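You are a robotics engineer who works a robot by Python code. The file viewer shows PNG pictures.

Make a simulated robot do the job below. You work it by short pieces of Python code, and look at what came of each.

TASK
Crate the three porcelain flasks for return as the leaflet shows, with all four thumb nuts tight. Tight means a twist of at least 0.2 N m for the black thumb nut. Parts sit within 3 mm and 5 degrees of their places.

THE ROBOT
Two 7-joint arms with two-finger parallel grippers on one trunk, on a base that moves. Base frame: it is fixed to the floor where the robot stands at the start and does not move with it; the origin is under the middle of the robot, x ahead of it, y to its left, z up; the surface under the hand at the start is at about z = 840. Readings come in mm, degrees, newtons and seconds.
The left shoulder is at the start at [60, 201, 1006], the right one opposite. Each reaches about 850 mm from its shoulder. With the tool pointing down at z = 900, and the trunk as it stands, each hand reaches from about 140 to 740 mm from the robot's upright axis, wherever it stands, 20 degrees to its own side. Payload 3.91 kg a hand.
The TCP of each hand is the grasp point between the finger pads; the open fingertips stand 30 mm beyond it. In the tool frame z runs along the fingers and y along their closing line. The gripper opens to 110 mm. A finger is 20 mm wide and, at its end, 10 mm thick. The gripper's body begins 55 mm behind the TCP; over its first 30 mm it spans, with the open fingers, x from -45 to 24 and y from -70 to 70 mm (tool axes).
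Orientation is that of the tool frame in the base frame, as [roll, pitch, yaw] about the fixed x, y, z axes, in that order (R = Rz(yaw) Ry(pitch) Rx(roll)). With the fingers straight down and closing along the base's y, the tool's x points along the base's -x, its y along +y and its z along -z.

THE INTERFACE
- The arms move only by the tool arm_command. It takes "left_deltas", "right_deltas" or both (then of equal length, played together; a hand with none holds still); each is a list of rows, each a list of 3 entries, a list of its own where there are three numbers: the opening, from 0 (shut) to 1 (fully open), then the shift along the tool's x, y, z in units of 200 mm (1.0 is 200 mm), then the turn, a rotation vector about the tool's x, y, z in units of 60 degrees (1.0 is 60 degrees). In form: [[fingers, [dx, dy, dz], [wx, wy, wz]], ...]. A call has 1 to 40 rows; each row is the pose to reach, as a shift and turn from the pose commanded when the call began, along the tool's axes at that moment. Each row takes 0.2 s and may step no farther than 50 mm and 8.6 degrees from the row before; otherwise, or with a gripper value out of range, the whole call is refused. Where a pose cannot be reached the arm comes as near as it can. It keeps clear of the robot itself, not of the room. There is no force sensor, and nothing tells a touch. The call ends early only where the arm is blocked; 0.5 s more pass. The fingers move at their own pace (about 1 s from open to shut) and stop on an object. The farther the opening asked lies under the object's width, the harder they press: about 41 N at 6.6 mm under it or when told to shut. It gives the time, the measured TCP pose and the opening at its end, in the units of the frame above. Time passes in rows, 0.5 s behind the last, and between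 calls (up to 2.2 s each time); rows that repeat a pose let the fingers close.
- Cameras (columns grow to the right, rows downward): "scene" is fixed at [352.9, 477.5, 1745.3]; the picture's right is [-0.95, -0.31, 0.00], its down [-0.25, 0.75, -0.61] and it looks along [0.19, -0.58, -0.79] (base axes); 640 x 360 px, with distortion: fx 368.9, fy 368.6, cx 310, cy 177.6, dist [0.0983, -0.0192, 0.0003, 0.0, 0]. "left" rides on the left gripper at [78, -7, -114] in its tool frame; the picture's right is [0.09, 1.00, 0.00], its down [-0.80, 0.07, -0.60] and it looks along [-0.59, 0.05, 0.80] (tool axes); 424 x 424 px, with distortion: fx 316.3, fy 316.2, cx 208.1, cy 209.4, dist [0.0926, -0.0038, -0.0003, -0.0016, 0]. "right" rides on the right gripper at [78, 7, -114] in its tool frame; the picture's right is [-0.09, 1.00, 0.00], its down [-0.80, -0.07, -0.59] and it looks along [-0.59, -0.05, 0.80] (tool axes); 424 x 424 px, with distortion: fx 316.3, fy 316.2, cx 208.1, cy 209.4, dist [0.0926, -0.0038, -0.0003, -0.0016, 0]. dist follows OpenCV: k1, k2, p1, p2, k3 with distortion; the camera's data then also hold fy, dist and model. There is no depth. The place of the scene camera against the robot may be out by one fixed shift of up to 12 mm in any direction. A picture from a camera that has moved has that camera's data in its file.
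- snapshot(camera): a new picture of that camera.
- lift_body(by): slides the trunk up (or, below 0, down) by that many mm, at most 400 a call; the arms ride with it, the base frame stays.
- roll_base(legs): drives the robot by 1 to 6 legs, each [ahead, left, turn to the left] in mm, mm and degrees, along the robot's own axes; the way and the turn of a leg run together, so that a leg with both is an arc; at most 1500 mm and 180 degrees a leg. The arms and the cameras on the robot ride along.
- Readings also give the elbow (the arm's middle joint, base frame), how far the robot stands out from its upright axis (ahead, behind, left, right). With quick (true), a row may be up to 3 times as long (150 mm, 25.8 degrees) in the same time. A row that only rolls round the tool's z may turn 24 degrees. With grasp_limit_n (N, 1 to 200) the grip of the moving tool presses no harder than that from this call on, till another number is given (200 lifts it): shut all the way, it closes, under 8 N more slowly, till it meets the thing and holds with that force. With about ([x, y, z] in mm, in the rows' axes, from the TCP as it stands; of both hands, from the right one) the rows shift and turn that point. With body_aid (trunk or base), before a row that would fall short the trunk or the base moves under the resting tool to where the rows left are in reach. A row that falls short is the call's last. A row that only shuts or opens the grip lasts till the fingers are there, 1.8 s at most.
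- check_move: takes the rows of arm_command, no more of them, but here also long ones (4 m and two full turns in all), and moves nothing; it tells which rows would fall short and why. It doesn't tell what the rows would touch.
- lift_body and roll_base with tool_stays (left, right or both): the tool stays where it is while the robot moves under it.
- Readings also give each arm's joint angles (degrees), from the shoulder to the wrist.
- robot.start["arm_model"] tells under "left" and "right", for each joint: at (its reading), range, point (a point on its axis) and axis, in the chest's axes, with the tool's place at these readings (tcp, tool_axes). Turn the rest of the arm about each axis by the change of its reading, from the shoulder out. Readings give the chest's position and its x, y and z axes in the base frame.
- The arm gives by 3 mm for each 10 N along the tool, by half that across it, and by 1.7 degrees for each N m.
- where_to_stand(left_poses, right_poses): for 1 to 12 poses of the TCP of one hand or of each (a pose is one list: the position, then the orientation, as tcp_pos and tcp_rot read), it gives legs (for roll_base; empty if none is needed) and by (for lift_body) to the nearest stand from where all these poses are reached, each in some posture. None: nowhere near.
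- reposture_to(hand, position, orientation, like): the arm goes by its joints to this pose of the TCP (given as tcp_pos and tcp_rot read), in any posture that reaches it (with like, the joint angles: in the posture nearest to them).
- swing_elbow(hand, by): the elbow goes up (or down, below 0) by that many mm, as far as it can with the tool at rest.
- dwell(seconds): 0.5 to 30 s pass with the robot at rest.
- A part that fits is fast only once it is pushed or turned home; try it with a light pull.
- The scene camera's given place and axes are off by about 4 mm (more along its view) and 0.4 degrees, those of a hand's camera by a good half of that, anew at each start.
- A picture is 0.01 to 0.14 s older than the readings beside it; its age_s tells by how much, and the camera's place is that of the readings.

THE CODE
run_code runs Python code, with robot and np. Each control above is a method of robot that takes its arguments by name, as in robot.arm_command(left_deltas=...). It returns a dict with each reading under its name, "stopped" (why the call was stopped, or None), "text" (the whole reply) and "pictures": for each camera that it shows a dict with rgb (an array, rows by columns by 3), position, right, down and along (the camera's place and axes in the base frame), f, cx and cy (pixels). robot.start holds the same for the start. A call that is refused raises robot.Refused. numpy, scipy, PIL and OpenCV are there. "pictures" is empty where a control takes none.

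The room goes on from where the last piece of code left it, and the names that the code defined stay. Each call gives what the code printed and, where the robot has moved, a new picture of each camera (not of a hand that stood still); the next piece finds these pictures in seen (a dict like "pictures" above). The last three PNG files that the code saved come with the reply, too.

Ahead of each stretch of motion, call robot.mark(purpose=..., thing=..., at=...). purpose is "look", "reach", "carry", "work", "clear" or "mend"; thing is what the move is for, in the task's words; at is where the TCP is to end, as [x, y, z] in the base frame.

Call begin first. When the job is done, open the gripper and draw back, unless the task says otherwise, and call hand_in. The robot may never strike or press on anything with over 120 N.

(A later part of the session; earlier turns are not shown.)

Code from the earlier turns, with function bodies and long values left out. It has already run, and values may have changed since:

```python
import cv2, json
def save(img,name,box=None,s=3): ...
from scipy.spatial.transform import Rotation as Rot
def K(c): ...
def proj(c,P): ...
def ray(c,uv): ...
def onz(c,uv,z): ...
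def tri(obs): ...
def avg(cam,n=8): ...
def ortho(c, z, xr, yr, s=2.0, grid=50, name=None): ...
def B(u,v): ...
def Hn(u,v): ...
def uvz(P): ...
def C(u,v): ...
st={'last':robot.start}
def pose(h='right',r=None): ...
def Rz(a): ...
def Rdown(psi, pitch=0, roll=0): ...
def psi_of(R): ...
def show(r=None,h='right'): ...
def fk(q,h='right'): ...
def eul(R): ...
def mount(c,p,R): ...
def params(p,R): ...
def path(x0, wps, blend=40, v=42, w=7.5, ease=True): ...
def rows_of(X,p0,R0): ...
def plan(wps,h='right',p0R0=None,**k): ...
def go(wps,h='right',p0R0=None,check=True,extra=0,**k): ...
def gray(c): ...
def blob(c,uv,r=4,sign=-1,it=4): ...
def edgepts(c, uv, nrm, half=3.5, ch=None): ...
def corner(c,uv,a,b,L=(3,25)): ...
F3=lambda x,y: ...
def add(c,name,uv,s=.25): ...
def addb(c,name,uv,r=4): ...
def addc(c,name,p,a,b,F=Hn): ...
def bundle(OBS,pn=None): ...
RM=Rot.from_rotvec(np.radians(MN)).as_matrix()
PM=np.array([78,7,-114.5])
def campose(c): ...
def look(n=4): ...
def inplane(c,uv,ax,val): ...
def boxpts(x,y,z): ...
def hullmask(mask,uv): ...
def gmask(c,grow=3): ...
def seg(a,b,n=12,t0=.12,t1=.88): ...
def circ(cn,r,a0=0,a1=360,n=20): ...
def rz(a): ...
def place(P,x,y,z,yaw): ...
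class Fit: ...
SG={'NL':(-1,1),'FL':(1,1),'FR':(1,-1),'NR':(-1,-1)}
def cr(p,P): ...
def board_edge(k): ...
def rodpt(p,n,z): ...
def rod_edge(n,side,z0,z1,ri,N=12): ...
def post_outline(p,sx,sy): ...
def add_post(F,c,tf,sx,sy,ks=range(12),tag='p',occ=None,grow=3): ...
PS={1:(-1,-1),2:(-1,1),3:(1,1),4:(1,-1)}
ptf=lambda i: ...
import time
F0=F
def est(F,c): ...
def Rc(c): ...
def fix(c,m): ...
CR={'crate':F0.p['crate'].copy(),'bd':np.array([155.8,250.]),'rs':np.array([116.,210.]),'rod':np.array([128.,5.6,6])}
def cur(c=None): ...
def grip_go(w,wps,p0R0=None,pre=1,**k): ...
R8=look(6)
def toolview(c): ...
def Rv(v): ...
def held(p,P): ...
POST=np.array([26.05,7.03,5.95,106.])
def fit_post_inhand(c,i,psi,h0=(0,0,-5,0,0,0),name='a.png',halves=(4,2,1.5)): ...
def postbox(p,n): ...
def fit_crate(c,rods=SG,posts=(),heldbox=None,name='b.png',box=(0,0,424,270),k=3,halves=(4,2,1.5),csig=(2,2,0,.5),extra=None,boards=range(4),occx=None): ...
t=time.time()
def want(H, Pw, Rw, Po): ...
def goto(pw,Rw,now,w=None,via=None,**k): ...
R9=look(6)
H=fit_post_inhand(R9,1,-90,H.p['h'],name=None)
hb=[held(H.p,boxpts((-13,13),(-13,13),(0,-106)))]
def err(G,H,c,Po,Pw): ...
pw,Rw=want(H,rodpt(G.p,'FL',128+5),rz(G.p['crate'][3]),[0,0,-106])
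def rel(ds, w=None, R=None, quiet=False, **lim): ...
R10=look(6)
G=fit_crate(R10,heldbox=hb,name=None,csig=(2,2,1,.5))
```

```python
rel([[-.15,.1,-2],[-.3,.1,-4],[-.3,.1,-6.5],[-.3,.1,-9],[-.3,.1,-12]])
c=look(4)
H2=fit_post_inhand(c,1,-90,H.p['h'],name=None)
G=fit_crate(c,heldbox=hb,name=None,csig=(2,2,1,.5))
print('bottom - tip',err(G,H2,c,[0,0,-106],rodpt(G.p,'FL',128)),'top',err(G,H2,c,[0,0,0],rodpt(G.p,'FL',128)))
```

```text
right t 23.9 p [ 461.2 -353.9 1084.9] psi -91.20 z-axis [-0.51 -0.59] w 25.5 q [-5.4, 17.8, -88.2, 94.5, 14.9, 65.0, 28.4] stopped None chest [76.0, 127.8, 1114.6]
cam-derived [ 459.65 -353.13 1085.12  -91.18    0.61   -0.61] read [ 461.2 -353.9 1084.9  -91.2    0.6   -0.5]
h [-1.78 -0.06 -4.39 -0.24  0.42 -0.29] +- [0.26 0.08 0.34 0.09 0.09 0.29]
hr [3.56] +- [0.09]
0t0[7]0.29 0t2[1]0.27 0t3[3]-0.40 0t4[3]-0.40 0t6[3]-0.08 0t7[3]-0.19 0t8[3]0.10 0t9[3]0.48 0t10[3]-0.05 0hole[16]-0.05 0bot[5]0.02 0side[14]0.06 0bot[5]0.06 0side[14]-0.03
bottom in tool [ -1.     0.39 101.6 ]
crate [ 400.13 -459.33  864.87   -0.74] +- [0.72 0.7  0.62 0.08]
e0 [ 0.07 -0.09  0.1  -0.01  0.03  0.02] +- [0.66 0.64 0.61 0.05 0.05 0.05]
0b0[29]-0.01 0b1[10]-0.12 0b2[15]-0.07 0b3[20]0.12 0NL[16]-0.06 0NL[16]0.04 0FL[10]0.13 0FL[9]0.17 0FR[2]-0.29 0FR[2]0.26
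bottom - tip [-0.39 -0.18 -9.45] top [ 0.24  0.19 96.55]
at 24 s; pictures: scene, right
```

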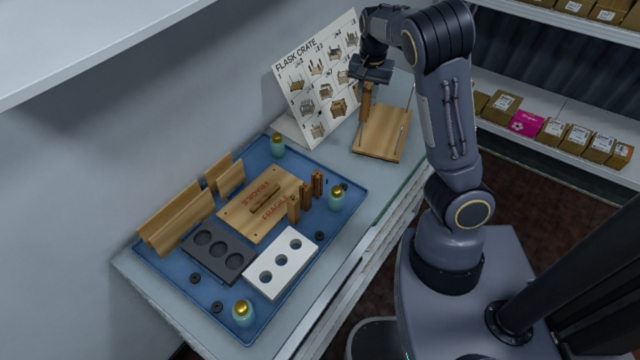

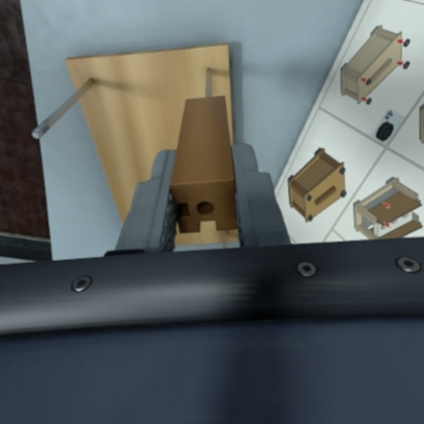

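```python
zs=np.r_[6,16,28,42,56,70,84,97,107,113,116]
rel([[0,0,-z] for z in zs])
c=look(6)
H2=fit_post_inhand(c,1,-90,H.p['h'],name=None)
G=fit_crate(c,heldbox=hb,csig=(2,2,1,.5),k=3.5)
print('bottom - foot',err(G,H2,c,[0,0,-106],rodpt(G.p,'FL',0)),'top',err(G,H2,c,[0,0,0],rodpt(G.p,'FL',0)))
```

```text
right t 26.6 p [ 460.9 -354.5  970.3] psi -91.20 z-axis [-0.51 -0.59] w 25.5 q [17.5, 28.0, -67.9, 101.7, 28.3, 48.9, 18.4] stopped None chest [75.9, 127.5, 1114.7]
cam-derived [ 461.65 -353.42  970.09  -91.3     0.61   -0.38] read [ 460.9 -354.5  970.3  -91.2    0.6   -0.5]
h [-2.15  0.11 -3.85 -0.02  0.57 -0.52] +- [0.26 0.09 0.36 0.12 0.09 0.32]
hr [3.4] +- [0.12]
0t0[7]0.10 0t2[1]0.37 0t3[3]-0.87 0t4[3]-0.45 0t6[3]-0.06 0t7[3]-0.39 0t8[2]-0.44 0t9[3]0.12 0t10[3]-0.14 0hole[11]0.01 0bot[5]0.11 0side[14]-0.09 0bot[5]0.07 0side[13]0.34
bottom in tool [ -1.09   0.13 102.14]
crate [ 401.77 -459.04  864.49   -0.64] +- [0.71 0.69 0.61 0.1 ]
e0 [-0.13  0.07 -0.01 -0.   -0.02 -0.01] +- [0.66 0.63 0.61 0.05 0.05 0.05]
0b0[30]-0.22 0b1[5]0.14 0b3[18]-0.12 0NL[6]-0.38 0NL[8]0.06
bottom - foot [-0.07 -0.93  3.53] top [  0.64  -0.87 109.52]
at 27 s; pictures: scene, right, b.png
```

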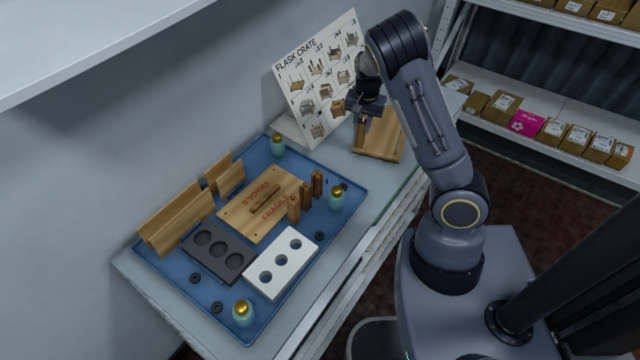

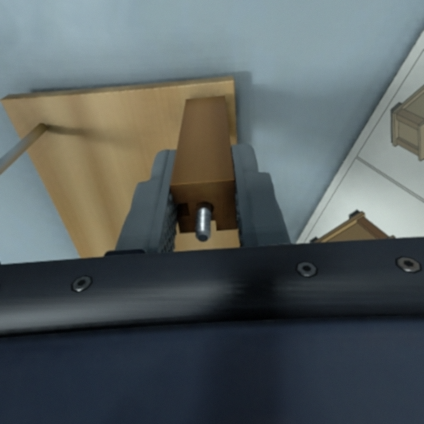

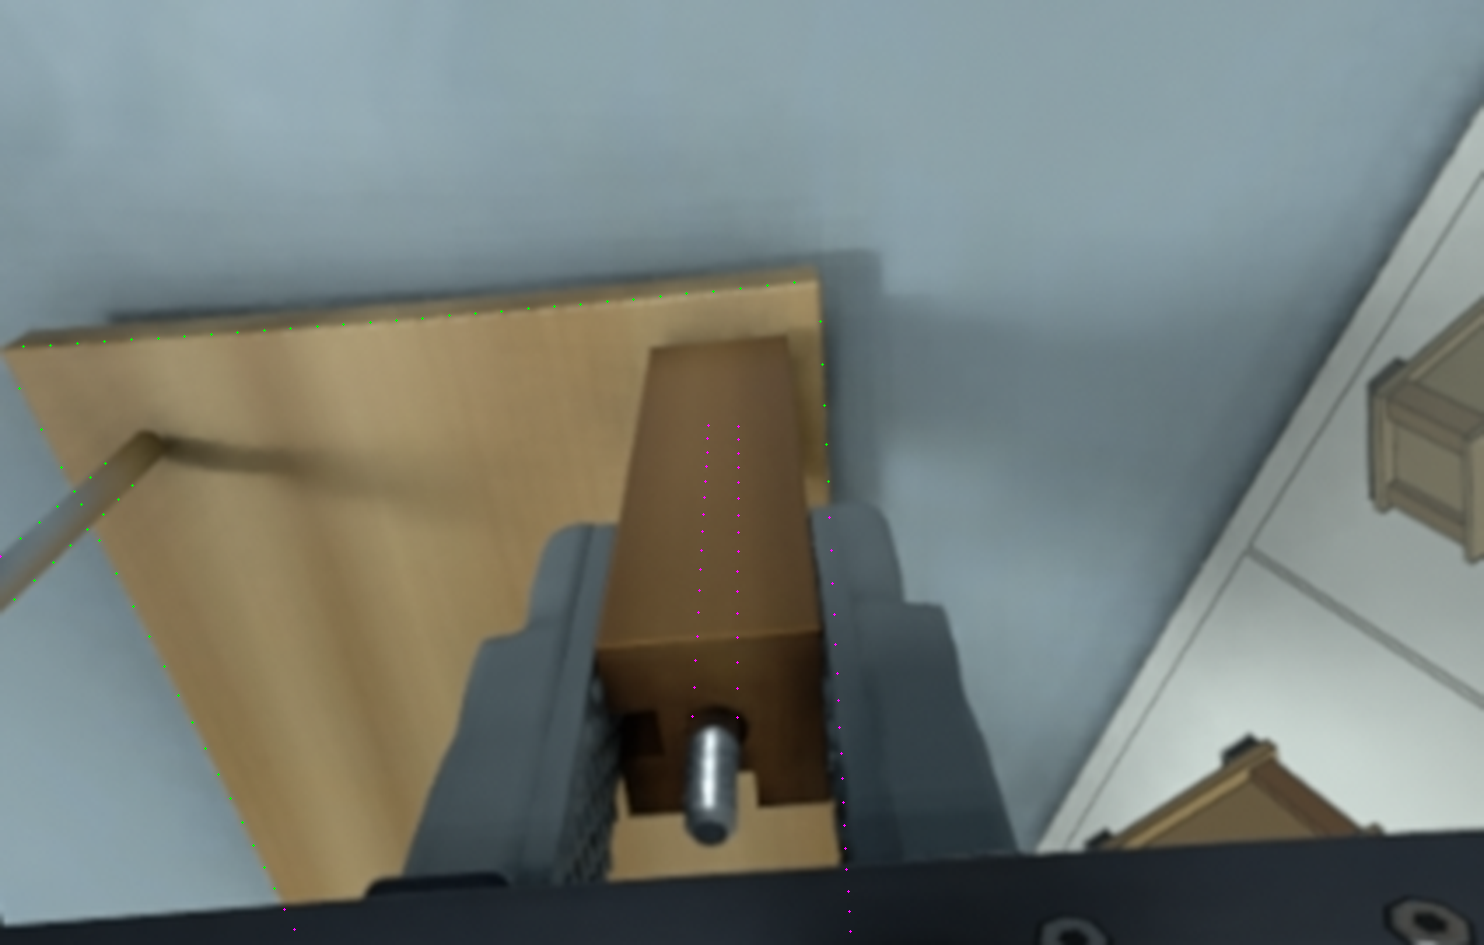

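```python
rel([[-.3,.2,-2.5,.2],[-.4,.3,-4.8,.3]])
c=look(4)
G=fit_crate(c,heldbox=hb,csig=(2,2,1,.5),name=None)
print('bottom - foot',err(G,H,c,[0,0,-106],rodpt(G.p,'FL',0)),'top',err(G,H,c,[0,0,0],rodpt(G.p,'FL',0)))
p,R=cur(); x=params(p,R)
robot.mark(purpose='reach',thing='second corner post',at=[537.1,-138.9,1000])
grip_go(50,[[x[0],x[1]+3,1055,x[3],0,0,50],[530,-160,1055,-106,0,0,50],[537.1,-138.9,1000,-107.9,0,0,50]],pre=1,blend=[25,40])
c=look(6)
def fit_posts(c,ids,name='a.png',box=(120,0,300,200),k=4):
    G=Fit(); G.view(c,.7,.05); G.par('post',POST,0); G.par('ptop',[948],.8)
    for i in ids:
        G.par('P%d'%i,F0.p['P%d'%i],[1.5,1.5,1.5]); add_post(G,c,ptf(i),*PS[i],tag='p%d'%i)
    G.solve((4,2,1.5)); G.report()
    if name: G.draw(c,name,box,k)
    return G
G=fit_posts(c,(2,3))
```

```text
right t 27.3 p [ 463.1 -352.4  965.8] psi -90.70 z-axis [-0.51 -0.49] w 25.5 q [18.3, 28.5, -67.0, 101.9, 28.8, 48.3, 17.5] stopped None chest [76.0, 127.5, 1114.6]
cam-derived [ 460.37 -353.06  964.98  -90.69    0.58   -0.59] read [ 463.1 -352.4  965.8  -90.7    0.5   -0.5]
crate [ 400.7  -458.77  864.54   -0.55] +- [0.71 0.69 0.61 0.1 ]
e0 [ 0.01  0.07  0.02 -0.   -0.01 -0.01] +- [0.66 0.63 0.61 0.05 0.05 0.05]
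0b0[29]-0.17 0b1[4]0.03 0b3[16]-0.06 0NL[5]-0.27 0NL[7]0.04
bottom - foot [-0.   -0.83 -1.13] top [  0.61  -0.54 104.87]
right t 31.1 p [ 536.4 -138.4  999.8] psi -108.10 z-axis [-0.03 -0.1 ] w 50.2 q [-31.3, 39.1, -86.4, 113.3, 33.9, 51.1, 61.6] stopped None chest [75.8, 128.3, 1114.9]
cam-derived [ 533.59 -138.33  999.45 -108.23    0.25   -0.06] read [ 536.4 -138.4  999.8 -108.1    0.1    0. ]
e0 [ 0.04 -0.01  0.35  0.01 -0.   -0.  ] +- [0.59 0.57 0.56 0.05 0.05 0.05]
ptop [948.37] +- [0.56]
P2 [ 537.3  -138.62  -18.17] +- [0.6  0.6  0.24]
P3 [554.31 -86.16 -18.47] +- [0.59 0.59 0.26]
at 31 s; pictures: scene, right, a.png
```

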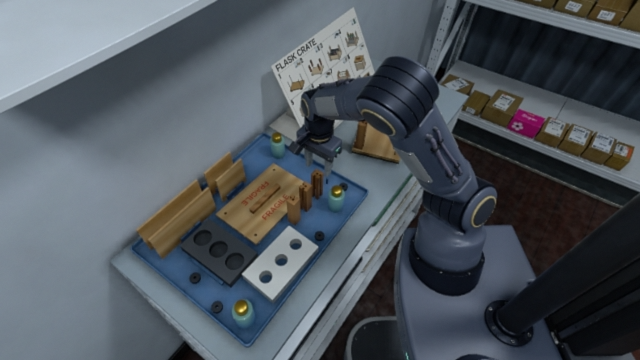

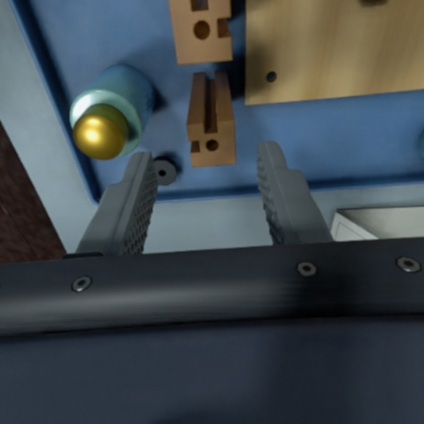

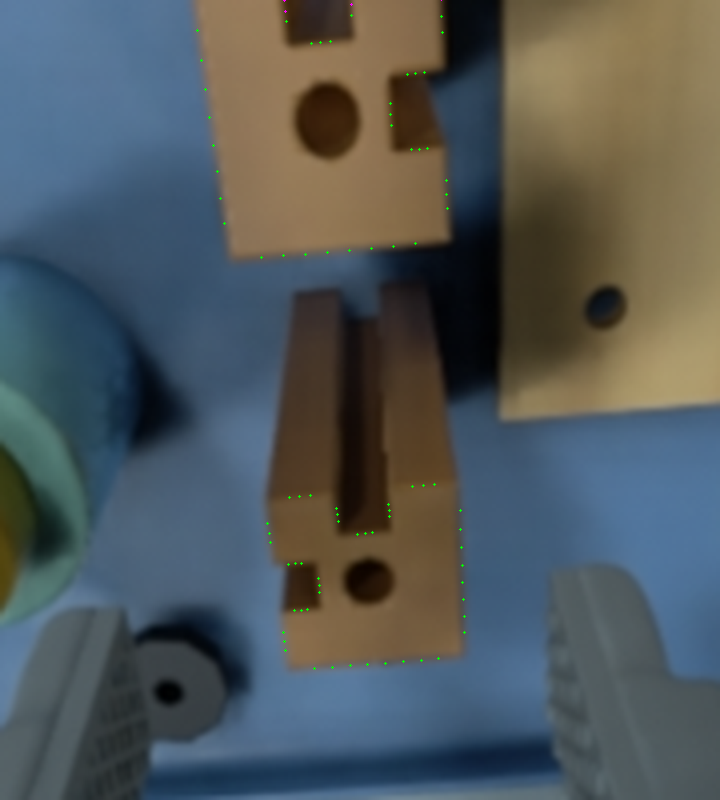

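```python
def pick_post(i,G,c,rod):
    P=G.p['P%d'%i]; psi=-108.0
    robot.mark(purpose='reach',thing='corner post %d'%i,at=[float(P[0]),float(P[1]),944])
    go([[P[0],P[1],990,psi,0,0,40],[P[0],P[1],944,psi,0,0,40]],p0R0=est(G,c),v=25,blend=5)
    tp=rodpt(CR,rod,128); robot.mark(purpose='carry',thing='corner post %d'%i,at=[float(tp[0]),float(tp[1]),965])
    p0=np.array([P[0],P[1],944.]); ps=-90+CR['crate'][3]
    grip_go(0,[[P[0],P[1],1085,psi,0,0,0],[P[0]+(tp[0]-P[0])*.3,P[1]-90,1135,psi+5,0,0,0],[tp[0],tp[1],1135,ps,0,0,0],[tp[0],tp[1],tp[2]+102+11,ps,0,0,0]],p0R0=(p0,Rdown(psi)),pre=2,blend=[50,40,25])
def measure_post(i,rod,posts,h0=(-1,0,-4.5,0,0,0),z=128,draw=True,halves=(4,2,1.5)):
    c=look(6)
    H=fit_post_inhand(c,i,-90,h0,name='a.png' if draw else None,halves=halves); hb=[held(H.p,boxpts((-13,13),(-13,13),(0,-106)))]
    G=fit_crate(c,posts=posts,heldbox=hb,csig=(2,2,1,.4),name='b.png' if draw else None,k=3)
    e=err(G,H,c,[0,0,-106],rodpt(G.p,rod,z)); print('bottom - rod',e,'top',err(G,H,c,[0,0,0],rodpt(G.p,rod,z)))
    pw,Rw=want(H,rodpt(G.p,rod,z),rz(G.p['crate'][3]),[0,0,-106]); print('want',params(pw,Rw),'now',params(*est(G,c)))
    return c,H,G,e
CR['crate']=np.array([400.7,-459.2,864.6,-0.72])
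pick_post(2,G,c,'FR')
c,H,G,e=measure_post(2,'FR',('FL',))
```

```text
right t 32.3 p [ 540.8 -136.8  946.1] psi -107.60 z-axis [0.06 0.51] w 40.7 q [-20.6, 42.1, -74.5, 114.2, 40.1, 43.2, 56.9] stopped None chest [75.9, 128.2, 1114.9]
right t 37.6 p [ 460.8 -564.2 1104.4] psi -90.60 z-axis [-0.1  0.1] w 25.1 q [64.0, 40.1, -56.8, 37.2, 38.6, 93.5, 14.2] stopped None chest [76.4, 126.8, 1116.8]
cam-derived [ 459.66 -565.21 1104.22  -90.56   -0.06    0.01] read [ 460.8 -564.2 1104.4  -90.6   -0.1   -0.1]
h [-2.87  0.14 -1.87  0.26  0.12 -0.32] +- [0.28 0.07 0.4  0.07 0.1  0.29]
hr [3.64] +- [0.09]
0t0[8]-0.34 0t2[3]-0.24 0t3[3]-0.14 0t4[1]-0.30 0t6[1]-0.34 0t7[2]-1.09 0t8[3]0.05 0t9[3]-0.13 0t10[3]-0.03 0hole[16]-0.03 0bot[5]-0.00 0side[14]0.12 0bot[5]0.03 0side[13]-0.12
bottom in tool [ -2.66  -0.34 104.13]
crate [ 399.08 -458.95  864.7    -0.33] +- [0.73 0.72 0.64 0.12]
e0 [ 0.2  -0.02  0.05 -0.02  0.01  0.01] +- [0.66 0.64 0.62 0.05 0.05 0.05]
0b1[8]0.08 0b2[29]-0.09 0b3[10]0.10 0FR[13]-0.07 0FR[13]-0.12 0NR[16]0.07 0NR[16]0.07
bottom - rod [ 3.08 -3.58  7.37] top [  3.51  -3.88 113.36]
want [ 456.37 -561.41 1096.82  -90.65    0.12    0.26] now [ 459.88 -565.28 1104.2   -90.56   -0.04    0.02]
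at 38 s; pictures: scene, right, a.png, b.png
```

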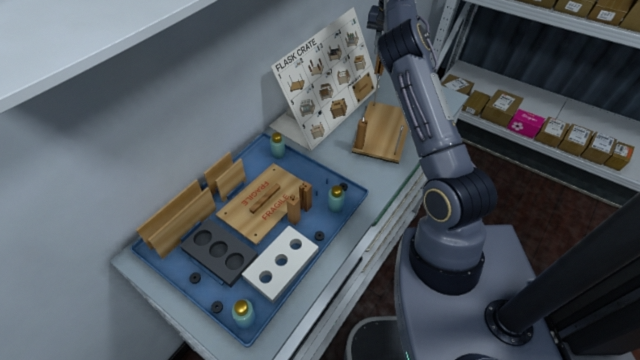

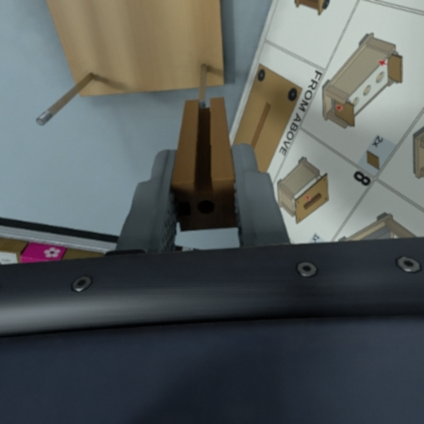

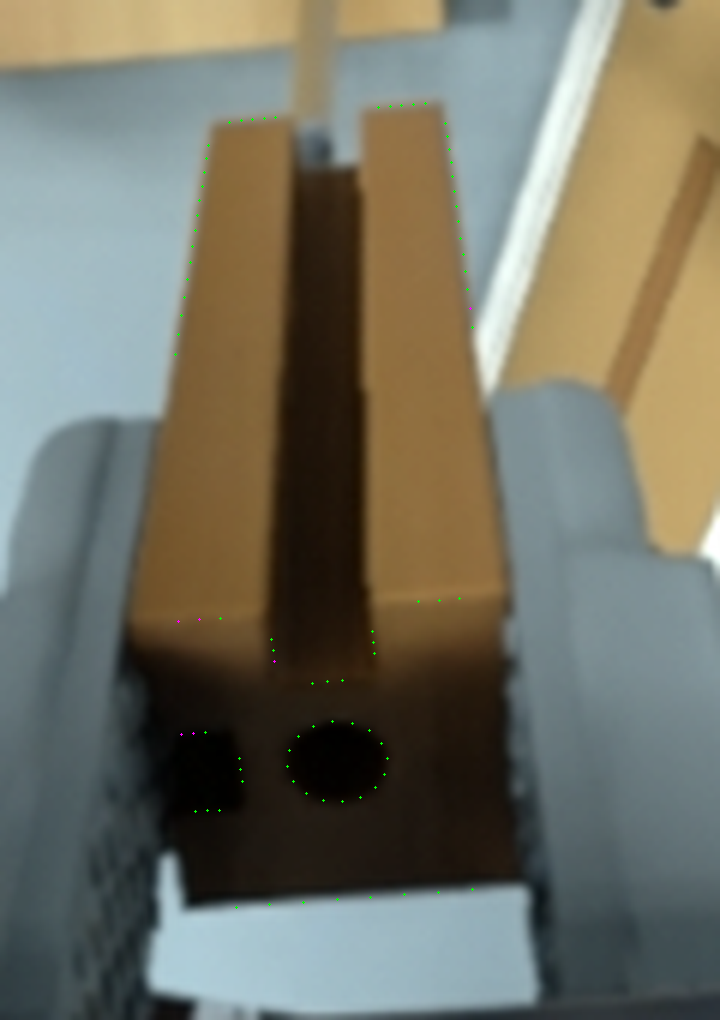

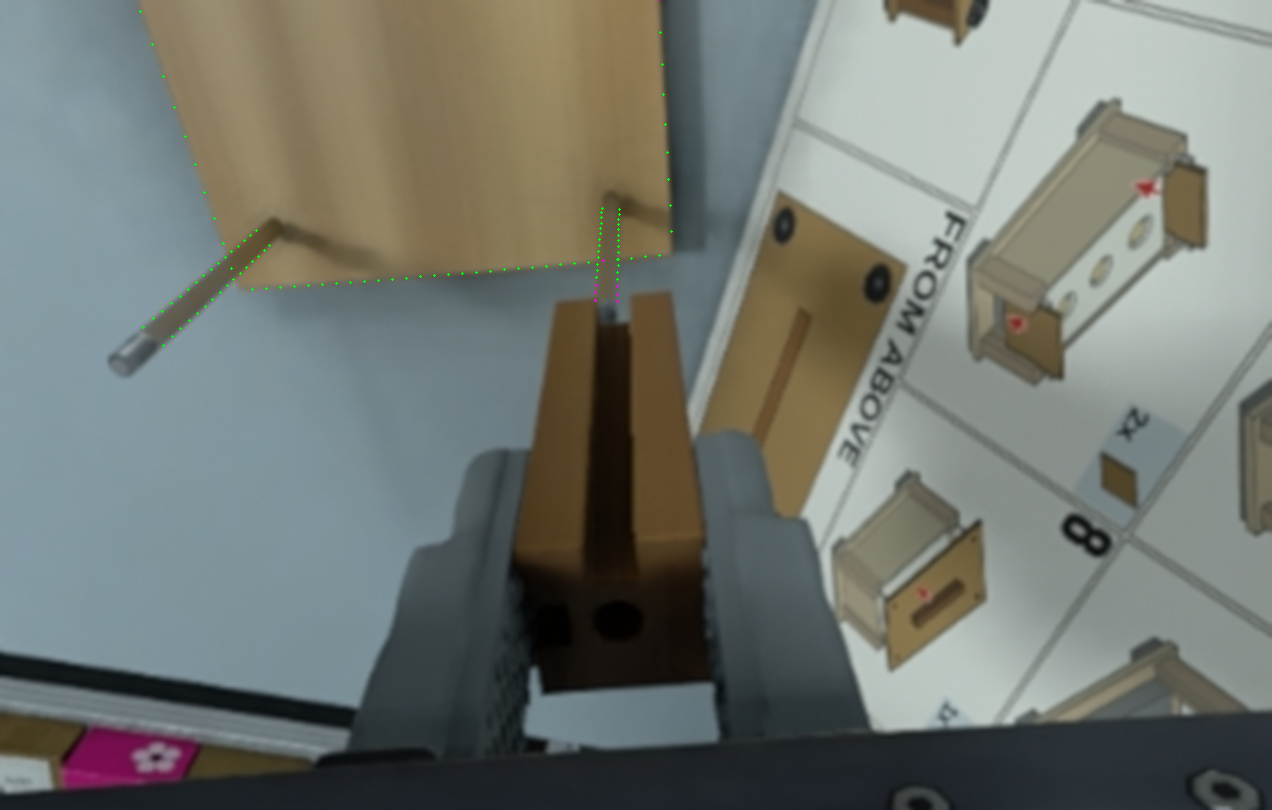

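```python
rel([[-2,2.3,-1.5],[-3.08,3.58,-3.5]])
c,H,G,e=measure_post(2,'FR',('FL',),H.p['h'],draw=False)
save(c['rgb'],'a.png',(150,40,270,160),7)
```

```text
right t 38.3 p [ 460.2 -561.8 1099.6] psi -90.60 z-axis [-0.1  0.1] w 25.1 q [62.3, 40.0, -59.3, 39.7, 39.7, 92.6, 13.1] stopped None chest [77.2, 126.4, 1114.6]
cam-derived [ 459.62 -561.21 1101.33  -90.58   -0.06   -0.1 ] read [ 460.2 -561.8 1099.6  -90.6   -0.1   -0.1]
h [-2.99  0.13 -1.69  0.25  0.14 -0.36] +- [0.28 0.07 0.4  0.08 0.1  0.29]
hr [3.66] +- [0.09]
0t0[8]-0.30 0t2[3]-0.36 0t3[3]-0.15 0t4[1]-0.27 0t6[1]-0.43 0t7[2]-1.17 0t8[2]0.22 0t9[3]-0.16 0t10[3]-0.04 0hole[16]-0.06 0bot[5]-0.00 0side[14]0.13 0bot[5]0.02 0side[14]-0.12
bottom in tool [ -2.73  -0.33 104.31]
crate [ 400.47 -458.57  865.79   -0.34] +- [0.73 0.72 0.63 0.12]
e0 [ 0.04 -0.28  0.51 -0.02  0.03  0.03] +- [0.66 0.64 0.61 0.05 0.05 0.05]
0b1[9]-0.02 0b2[30]-0.12 0b3[9]0.16 0FR[11]0.14 0FR[11]0.05 0NR[16]0.04 0NR[16]0.07
bottom - rod [ 1.39 -0.08  2.68] top [  1.96  -0.42 108.68]
want [ 457.77 -560.92 1098.09  -90.69    0.14    0.25] now [ 459.71 -561.33 1100.78  -90.58   -0.04   -0.06]
at 38 s; pictures: scene, right, a.png
```

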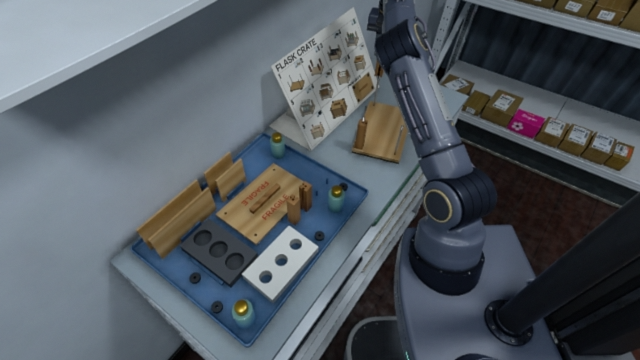

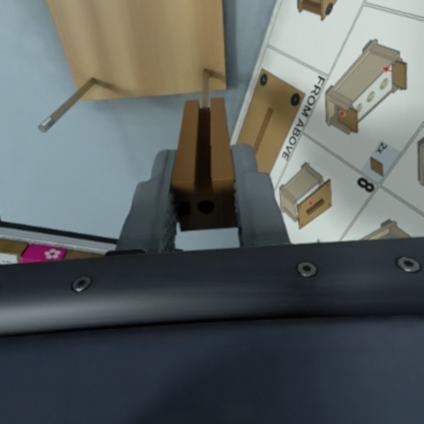

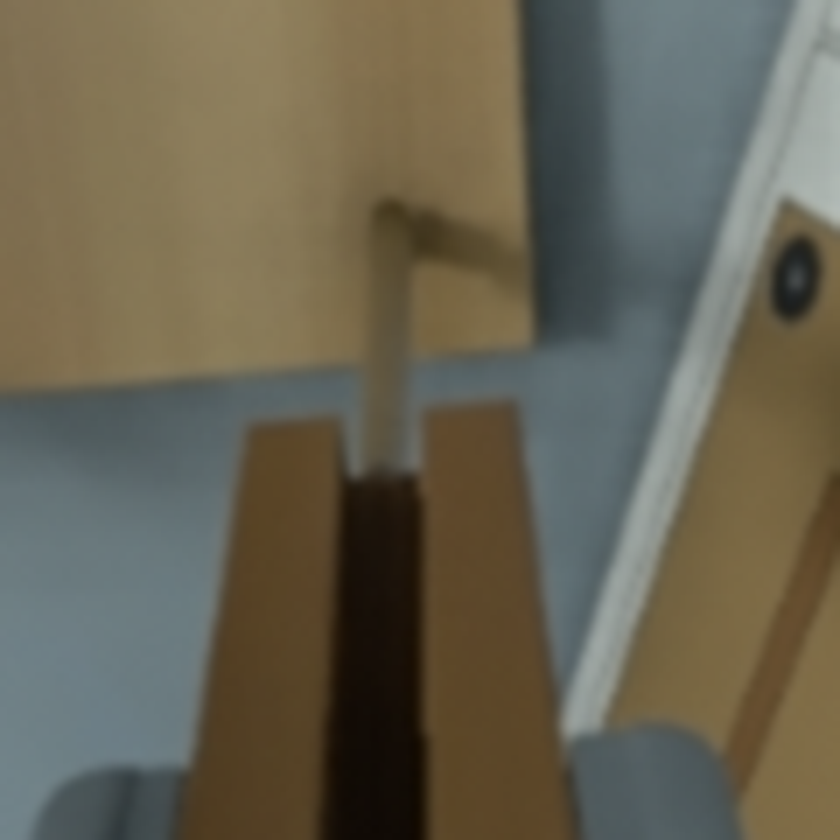

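```python
def enter(e,depth=9):
    d=-e; z=-(e[2]+depth); zs=[0,-.5]+list(np.linspace(-2.5,z,max(3,int(abs(z)/2.8))))
    rel([[d[0],d[1],a] for a in zs])
enter(e)
c,H,G,e=measure_post(2,'FR',('FL',),H.p['h'],draw=False)
```

```text
right t 40.0 p [ 456.2 -561.2 1089.5] psi -90.60 z-axis [-0.  -0.4] w 25.1 q [61.3, 40.0, -59.3, 42.4, 39.3, 90.1, 12.2] stopped None chest [77.2, 126.1, 1114.6]
cam-derived [ 457.19 -561.09 1089.7   -90.65    0.29   -0.01] read [ 456.2 -561.2 1089.5  -90.6    0.4    0. ]
h [-3.03  0.12 -1.65  0.24  0.15 -0.38] +- [0.29 0.07 0.4  0.08 0.1  0.29]
hr [3.64] +- [0.09]
0t0[8]-0.29 0t2[3]-0.14 0t3[3]-0.07 0t4[1]-0.32 0t6[1]-0.38 0t7[2]-1.05 0t8[2]-1.31 0t9[3]-0.22 0t10[3]0.09 0hole[16]-0.02 0bot[5]-0.02 0side[14]0.14 0bot[5]0.00 0side[14]-0.13
bottom in tool [ -2.76  -0.32 104.35]
crate [ 400.64 -458.2   865.22   -0.43] +- [0.73 0.71 0.63 0.12]
e0 [ 0.02 -0.09  0.32 -0.02  0.01  0.02] +- [0.66 0.64 0.61 0.05 0.05 0.05]
0b1[9]0.05 0b2[30]-0.13 0b3[9]0.22 0FR[10]0.13 0FR[9]-0.19 0NR[16]0.03 0NR[16]0.09
bottom - rod [-0.96 -0.94 -8.14] top [-0.53 -0.64 97.86]
want [ 457.77 -560.61 1097.57  -90.81    0.15    0.24] now [ 457.23 -561.26 1089.42  -90.65    0.31    0.01]
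at 40 s; pictures: scene, right
```

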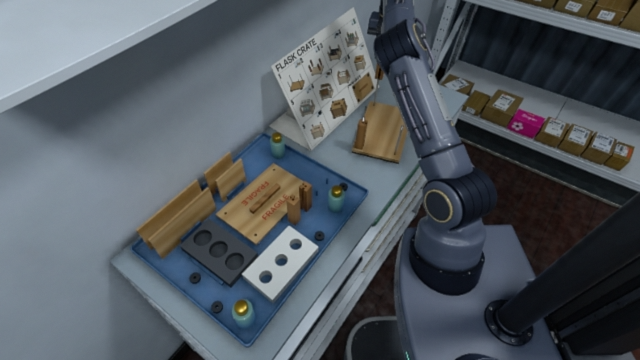

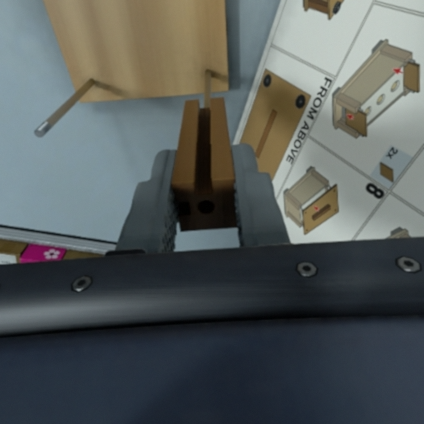

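```python
def slide(e,dxy,gap=1.0):
    D_=128+e[2]-gap; zs=np.r_[6,16,28,42,56,70,84,97,107,113,116]/116*D_
    rel([[dxy[0]*min(1,z/25),dxy[1]*min(1,z/25),-z] for z in zs])
slide(e,(.6,.6))
c,H2,G,e=measure_post(2,'FR',('FL',),H.p['h'],z=0)
```

```text
right t 42.5 p [ 458.9 -561.4  971.1] psi -90.60 z-axis [0.2 0.3] w 25.1 q [60.5, 47.9, -57.2, 52.4, 43.4, 75.8, 8.3] stopped None chest [76.7, 128.3, 1116.5]
cam-derived [ 459.41 -560.46  971.7   -90.61   -0.28    0.12] read [ 458.9 -561.4  971.1  -90.6   -0.3    0.2]
h [-2.76  0.33 -1.86  0.21  0.06 -0.45] +- [0.29 0.08 0.42 0.08 0.1  0.31]
hr [3.47] +- [0.11]
0t0[7]-0.06 0t2[1]-0.43 0t3[3]-0.26 0t4[1]-0.11 0t6[1]-0.17 0t8[3]-0.01 0t9[3]0.24 0t10[3]-0.25 0hole[10]0.02 0bot[5]0.01 0side[14]0.21 0bot[5]0.05 0side[14]-0.14
bottom in tool [ -2.65  -0.06 104.14]
crate [ 401.02 -457.79  864.37   -0.02] +- [0.98 0.83 0.92 0.2 ]
e0 [-0.02  0.21  0.01 -0.02  0.01  0.02] +- [0.67 0.65 0.68 0.05 0.05 0.05]
0b2[18]-0.29 0b3[3]0.15 0NR[6]-0.06 0NR[8]0.24
bottom - rod [ 0.56 -0.05  3.32] top [  0.7   -0.64 109.31]
want [ 458.68 -560.05  968.51  -90.47    0.06    0.21] now [ 459.39 -560.68  971.85  -90.62   -0.26    0.13]
at 42 s; pictures: scene, right, a.png, b.png
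```

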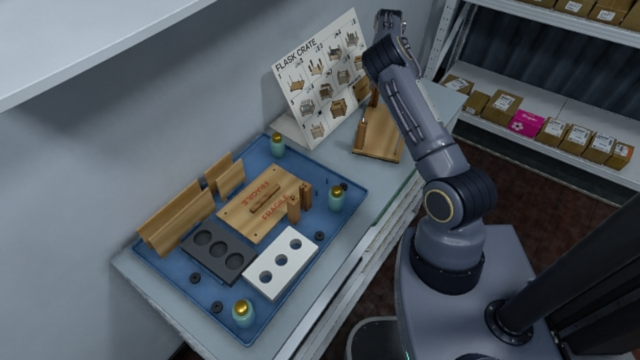

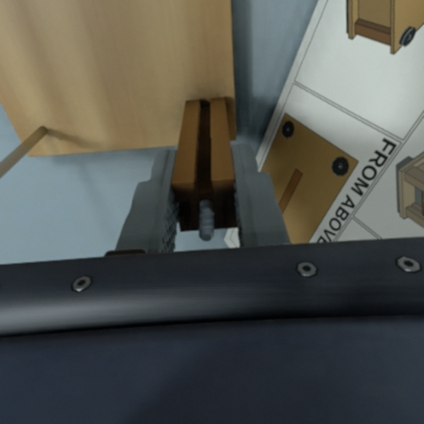

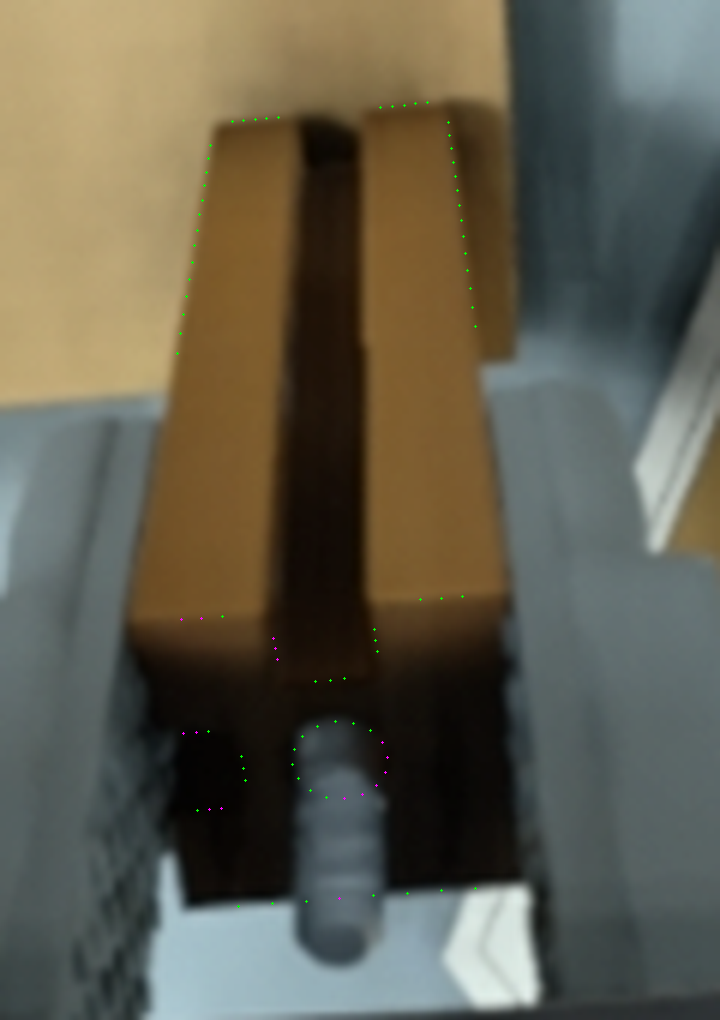

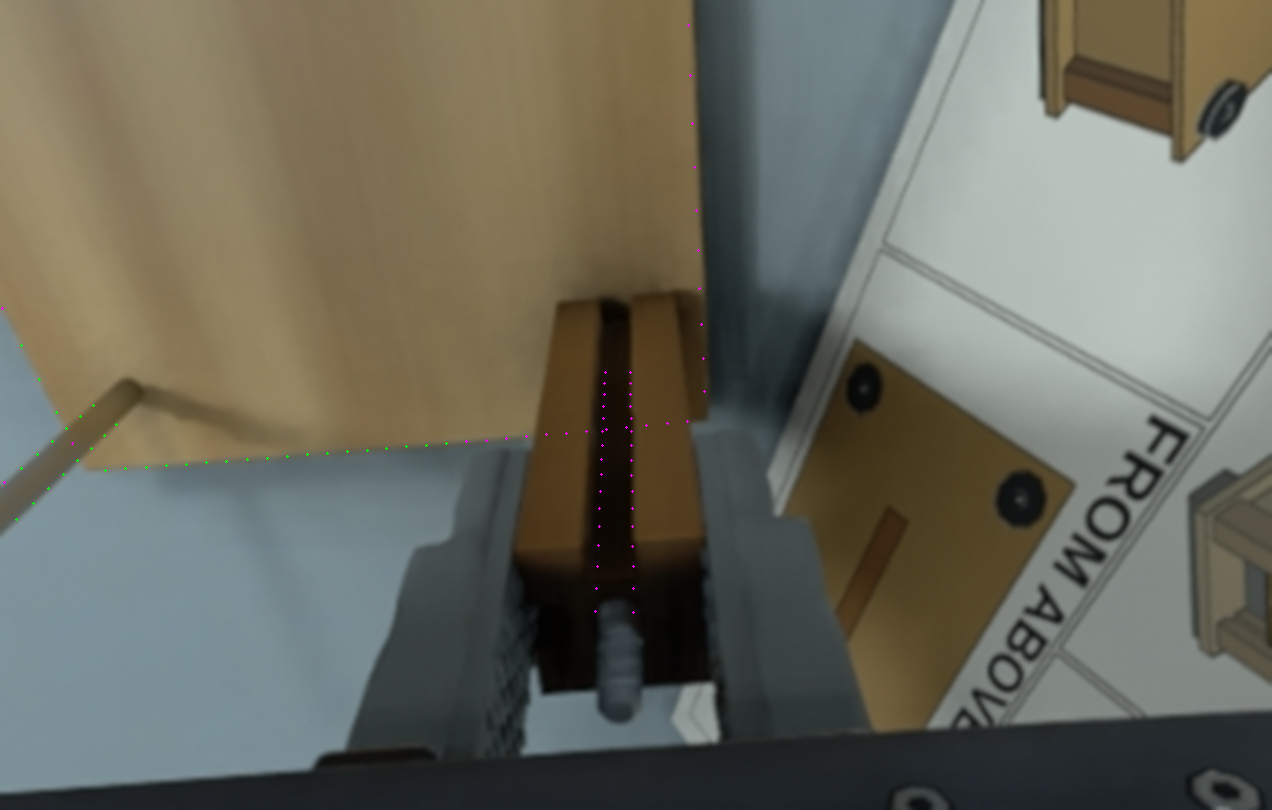

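```python
def densebox(b):
    b=np.array(b); i,j=np.triu_indices(len(b),1); t=np.linspace(0,1,9)[:,None,None]
    return (b[i]*(1-t)+b[j]*t).reshape(-1,3)
def clipproj(cc,b):
    q=(np.array(b)-cc['position'])@Rc(cc).T
    if (q[:,2]<20).any() or (np.hypot(q[:,0],q[:,1])>1.3*q[:,2]).any():
        b=densebox(b); q=(b-cc['position'])@Rc(cc).T; b=b[(q[:,2]>20)&(np.hypot(q[:,0],q[:,1])<1.3*q[:,2])]
    return proj(cc,b) if len(b)>2 else None
def _search(s,half):
    gm={}; om={}
    for e in s.E:
        c=s.cams[e['i']]; cc=s.cam(e['i']); P=e['fn'](s.p,cc); uv=proj(cc,P); t=np.gradient(uv,axis=0); t/=np.linalg.norm(t,axis=1,keepdims=True)+1e-12; n=np.c_[-t[:,1],t[:,0]]
        q=(P-cc['position'])@Rc(cc).T; front=(q[:,2]>20)&(np.hypot(q[:,0],q[:,1])<1.3*q[:,2])
        key=(e['i'],e['grow'])
        if key not in gm: gm[key]=gmask(c,e['grow']) if 'w' in c else np.zeros(c['rgb'].shape[:2],np.uint8)
        m=gm[key]
        if e['occ']:
            ko=(e['i'],id(e['occ']))
            if ko not in om:
                o=np.zeros_like(m)
                for b in e['occ'](s.p):
                    u=clipproj(cc,b)
                    if u is not None: hullmask(o,u)
                om[ko]=cv2.dilate(o,np.ones((7,7),np.uint8))
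            m=m|om[ko]
        Hh,W=m.shape; ok=front&(uv[:,0]>3)&(uv[:,0]<W-4)&(uv[:,1]>3)&(uv[:,1]<Hh-4); k=np.where(ok)[0]
        k=k[m[uv[k,1].round().astype(int),uv[k,0].round().astype(int)]==0]
        if len(k):
            off,g=edgepts(c,uv[k],n[k],half,e['ch']); good=(g>e['thr'])&(abs(off)<half-.15); k=k[good]; off=off[good]
        else: off=np.zeros(0)
        e['k']=k; e['n']=n[k]; e['q']=uv[k]+off[:,None]*n[k]
Fit.search=_search
def seat_and_next(e,i,dpsi=0):
    rel([[-e[0]*.4,-e[1]*.4,-e[2]*.5,dpsi/2],[-e[0]*.7,-e[1]*.7,-e[2]-1,dpsi]])
    c=look(1); x=params(*cur()); P=F0.p['P%d'%i]
    robot.mark(purpose='reach',thing='corner post %d'%i,at=[float(P[0]),float(P[1]),1000])
    grip_go(50,[[x[0],x[1]+2,1055,x[3],0,0,50],[P[0]-6,P[1]-20,1055,-106,0,0,50],[P[0],P[1],1000,-108,0,0,50]],pre=1,blend=[25,40])
    return look(6)
CR['crate']=np.array([400.7,-458.6,864.8,-0.45])
c=seat_and_next(e,3)
G=fit_posts(c,(3,4))
```

```text
right t 43.2 p [ 458.8 -559.9  969.1] psi -90.60 z-axis [0.3 0.3] w 25.1 q [60.6, 48.2, -57.0, 52.6, 43.5, 75.3, 8.1] stopped None chest [76.7, 128.7, 1116.6]
cam-derived [ 458.22 -560.6   967.45  -90.55   -0.17    0.18] read [ 458.8 -559.9  969.1  -90.6   -0.3    0.3]
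right t 48.0 p [552.4 -84.7 999.8] psi -108.00 z-axis [0.13 0.06] w 50.3 q [-37.2, 43.6, -84.8, 112.2, 36.5, 52.7, 68.4] stopped None chest [76.4, 127.9, 1115.4]
cam-derived [ 551.48  -85.3   999.68 -107.89   -0.01    0.05] read [ 552.4  -84.7  999.8 -108.    -0.1    0.1]
e0 [-0.27  0.26  0.44 -0.01 -0.    0.  ] +- [0.59 0.57 0.57 0.05 0.05 0.05]
ptop [948.26] +- [0.56]
P3 [555.24 -86.14 -18.15] +- [0.6  0.61 0.26]
P4 [572.18 -33.75 -18.27] +- [0.59 0.59 0.24]
at 48 s; pictures: scene, right, a.png
```

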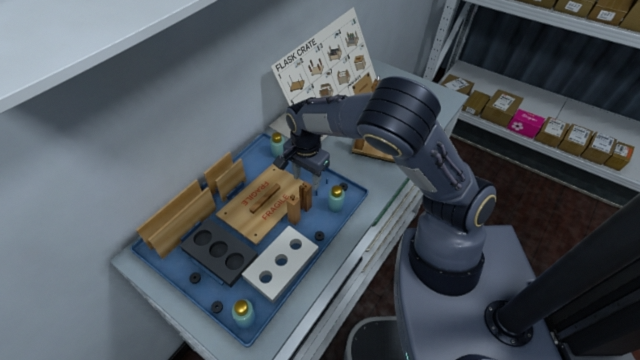

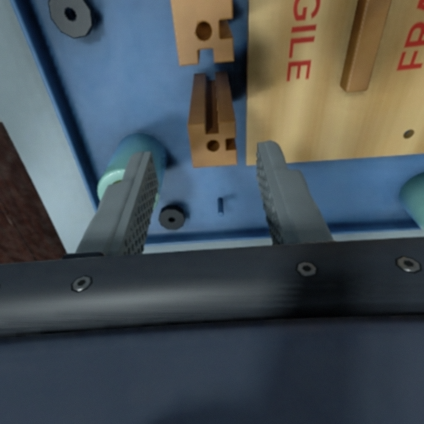

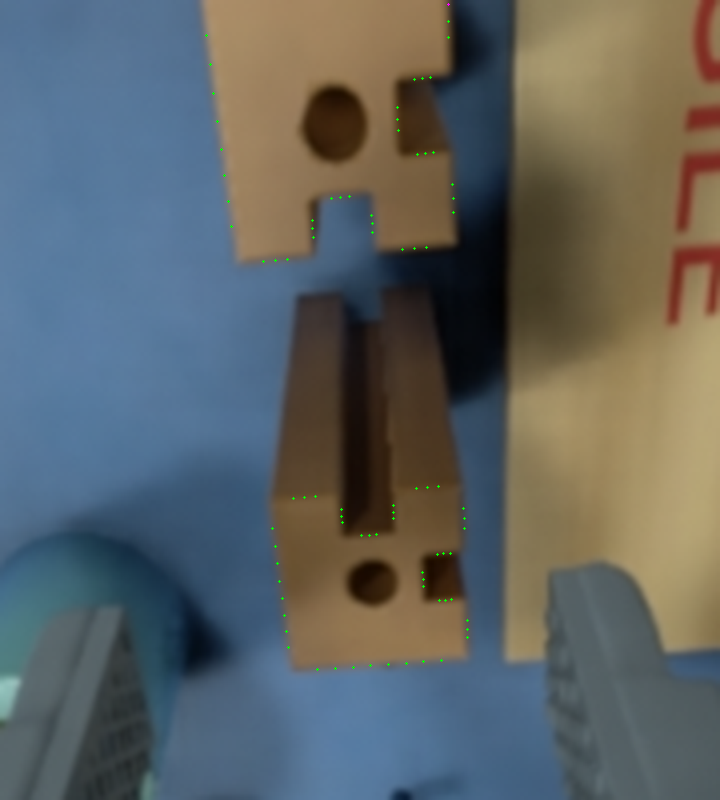

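```python
def mix(now,a=.75):
    x=st['cmd']; p,R=now; return a*x[:3]+(1-a)*p, Rot.from_matrix([Rdown(*x[3:6]),R]).mean(weights=[a,1-a]).as_matrix()
def down_post(i,G,c):
    P=G.p['P%d'%i]; psi=-108.1
    robot.mark(purpose='reach',thing='corner post %d'%i,at=[float(P[0]),float(P[1]),944])
    p0,R0_=mix(est(G,c)); go([[P[0],P[1],944,psi,0,0,40]],p0R0=(p0+[0,.8,.8],R0_),v=25)
    c=look(3); G=fit_posts(c,(i,),name=None); p,R=est(G,c); d=np.r_[G.p['P%d'%i][:2],944]-p; print('offset',d,'in tool',R.T@d)
    return c,G,d
def take_post(i,G,c,d,rod):
    P=G.p['P%d'%i]; p,R=est(G,c); psi=psi_of(R)
    tp=rodpt(CR,rod,128); robot.mark(purpose='carry',thing='corner post %d'%i,at=[float(tp[0]),float(tp[1]),965]); ps=-90+CR['crate'][3]
    st['w']['right']=0; p0=np.array([P[0],P[1],p[2]])
    X=path(np.r_[p0,psi,0,0,0],[[P[0],P[1],1085,psi,0,0,0],[P[0]+(tp[0]-P[0])*.25,P[1]+(tp[1]-P[1])*.25,1135,psi+4,0,0,0],[tp[0],tp[1],1135,ps,0,0,0],[tp[0],tp[1],tp[2]+102+11,ps,0,0,0]],blend=[50,40,25])
    X=np.r_[[np.r_[p0,psi,0,0,34],np.r_[p0,psi,0,0,0],np.r_[p0,psi,0,0,0]],X]
    rows=rows_of(X,p,R); t=robot.check_move(right_deltas=rows)['text']; assert 'every row' in t,t
    st['last']=robot.arm_command(right_deltas=rows); st['cmd']=X[-1]; show()
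c,G,d=down_post(3,G,c)
```

```text
right t 49.8 p [557.1 -86.9 942. ] psi -108.20 z-axis [-0.28 -0.22] w 40.2 q [-27.3, 47.3, -74.0, 113.2, 42.7, 44.5, 64.4] stopped None chest [76.5, 128.0, 1115.4]
cam-derived [ 555.23  -87.25  941.3  -108.19    0.28   -0.16] read [ 557.1  -86.9  942.  -108.2    0.3   -0.2]
e0 [-0.17  0.02  0.22  0.01 -0.   -0.  ] +- [0.63 0.6  0.58 0.05 0.05 0.05]
ptop [948.21] +- [0.55]
P3 [555.25 -86.45 -17.97] +- [0.64 0.66 0.23]
offset [0.24 0.84 2.88] in tool [ 0.86 -0.04 -2.88]
at 50 s; pictures: scene, right
```

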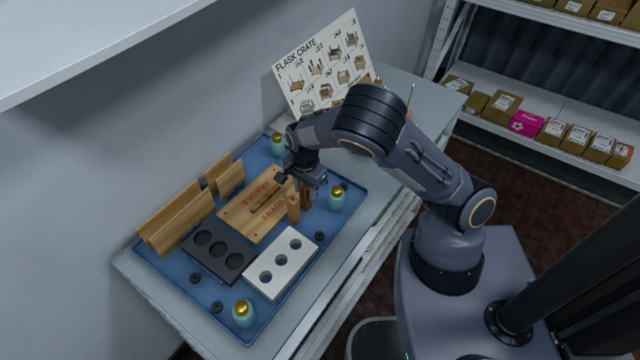

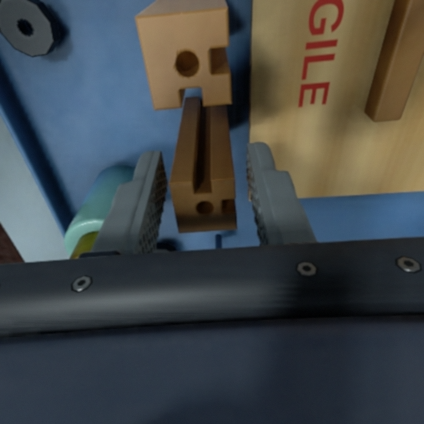

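```python
take_post(3,G,c,d,'NR')
c,H,G,e=measure_post(3,'NR',('FL','FR'),h0=(-.5,0,-7,0,0,0))
```

```text
right t 55.1 p [ 339.5 -563.2 1101.2] psi -90.50 z-axis [0.3 0.1] w 25.2 q [-52.1, -32.6, -118.9, 56.0, -32.6, 85.1, 31.3] stopped None chest [75.0, 126.3, 1116.0]
cam-derived [ 338.47 -564.12 1101.16  -90.39   -0.16    0.15] read [ 339.5 -563.2 1101.2  -90.5   -0.1    0.3]
h [ 0.86 -0.11 -6.61 -0.04 -0.17 -0.25] +- [0.31 0.07 0.42 0.07 0.11 0.31]
hr [3.47] +- [0.1]
0t0[8]-0.12 0t2[3]-0.52 0t3[3]0.34 0t4[3]-0.29 0t6[1]-0.62 0t7[3]0.64 0t8[3]-0.34 0t9[3]0.20 0hole[16]0.09 0bot[5]0.04 0side[14]-0.16 0bot[5]-0.00 0side[14]0.09
bottom in tool [ 0.54 -0.04 99.39]
crate [ 400.48 -456.79  865.17   -0.27] +- [0.76 0.74 0.66 0.17]
e0 [ 0.05  0.07  0.27 -0.01  0.01  0.02] +- [0.66 0.64 0.62 0.05 0.05 0.05]
0b1[2]0.02 0b2[23]-0.01 0b3[8]0.14 0NR[13]0.07 0NR[11]0.12
bottom - rod [-3.2  -2.03  8.43] top [ -3.58  -1.99 114.43]
want [ 342.09 -562.36 1092.56  -90.52   -0.17   -0.04] now [ 338.53 -564.36 1100.99  -90.4    -0.16    0.17]
at 55 s; pictures: scene, right, a.png, b.png
```

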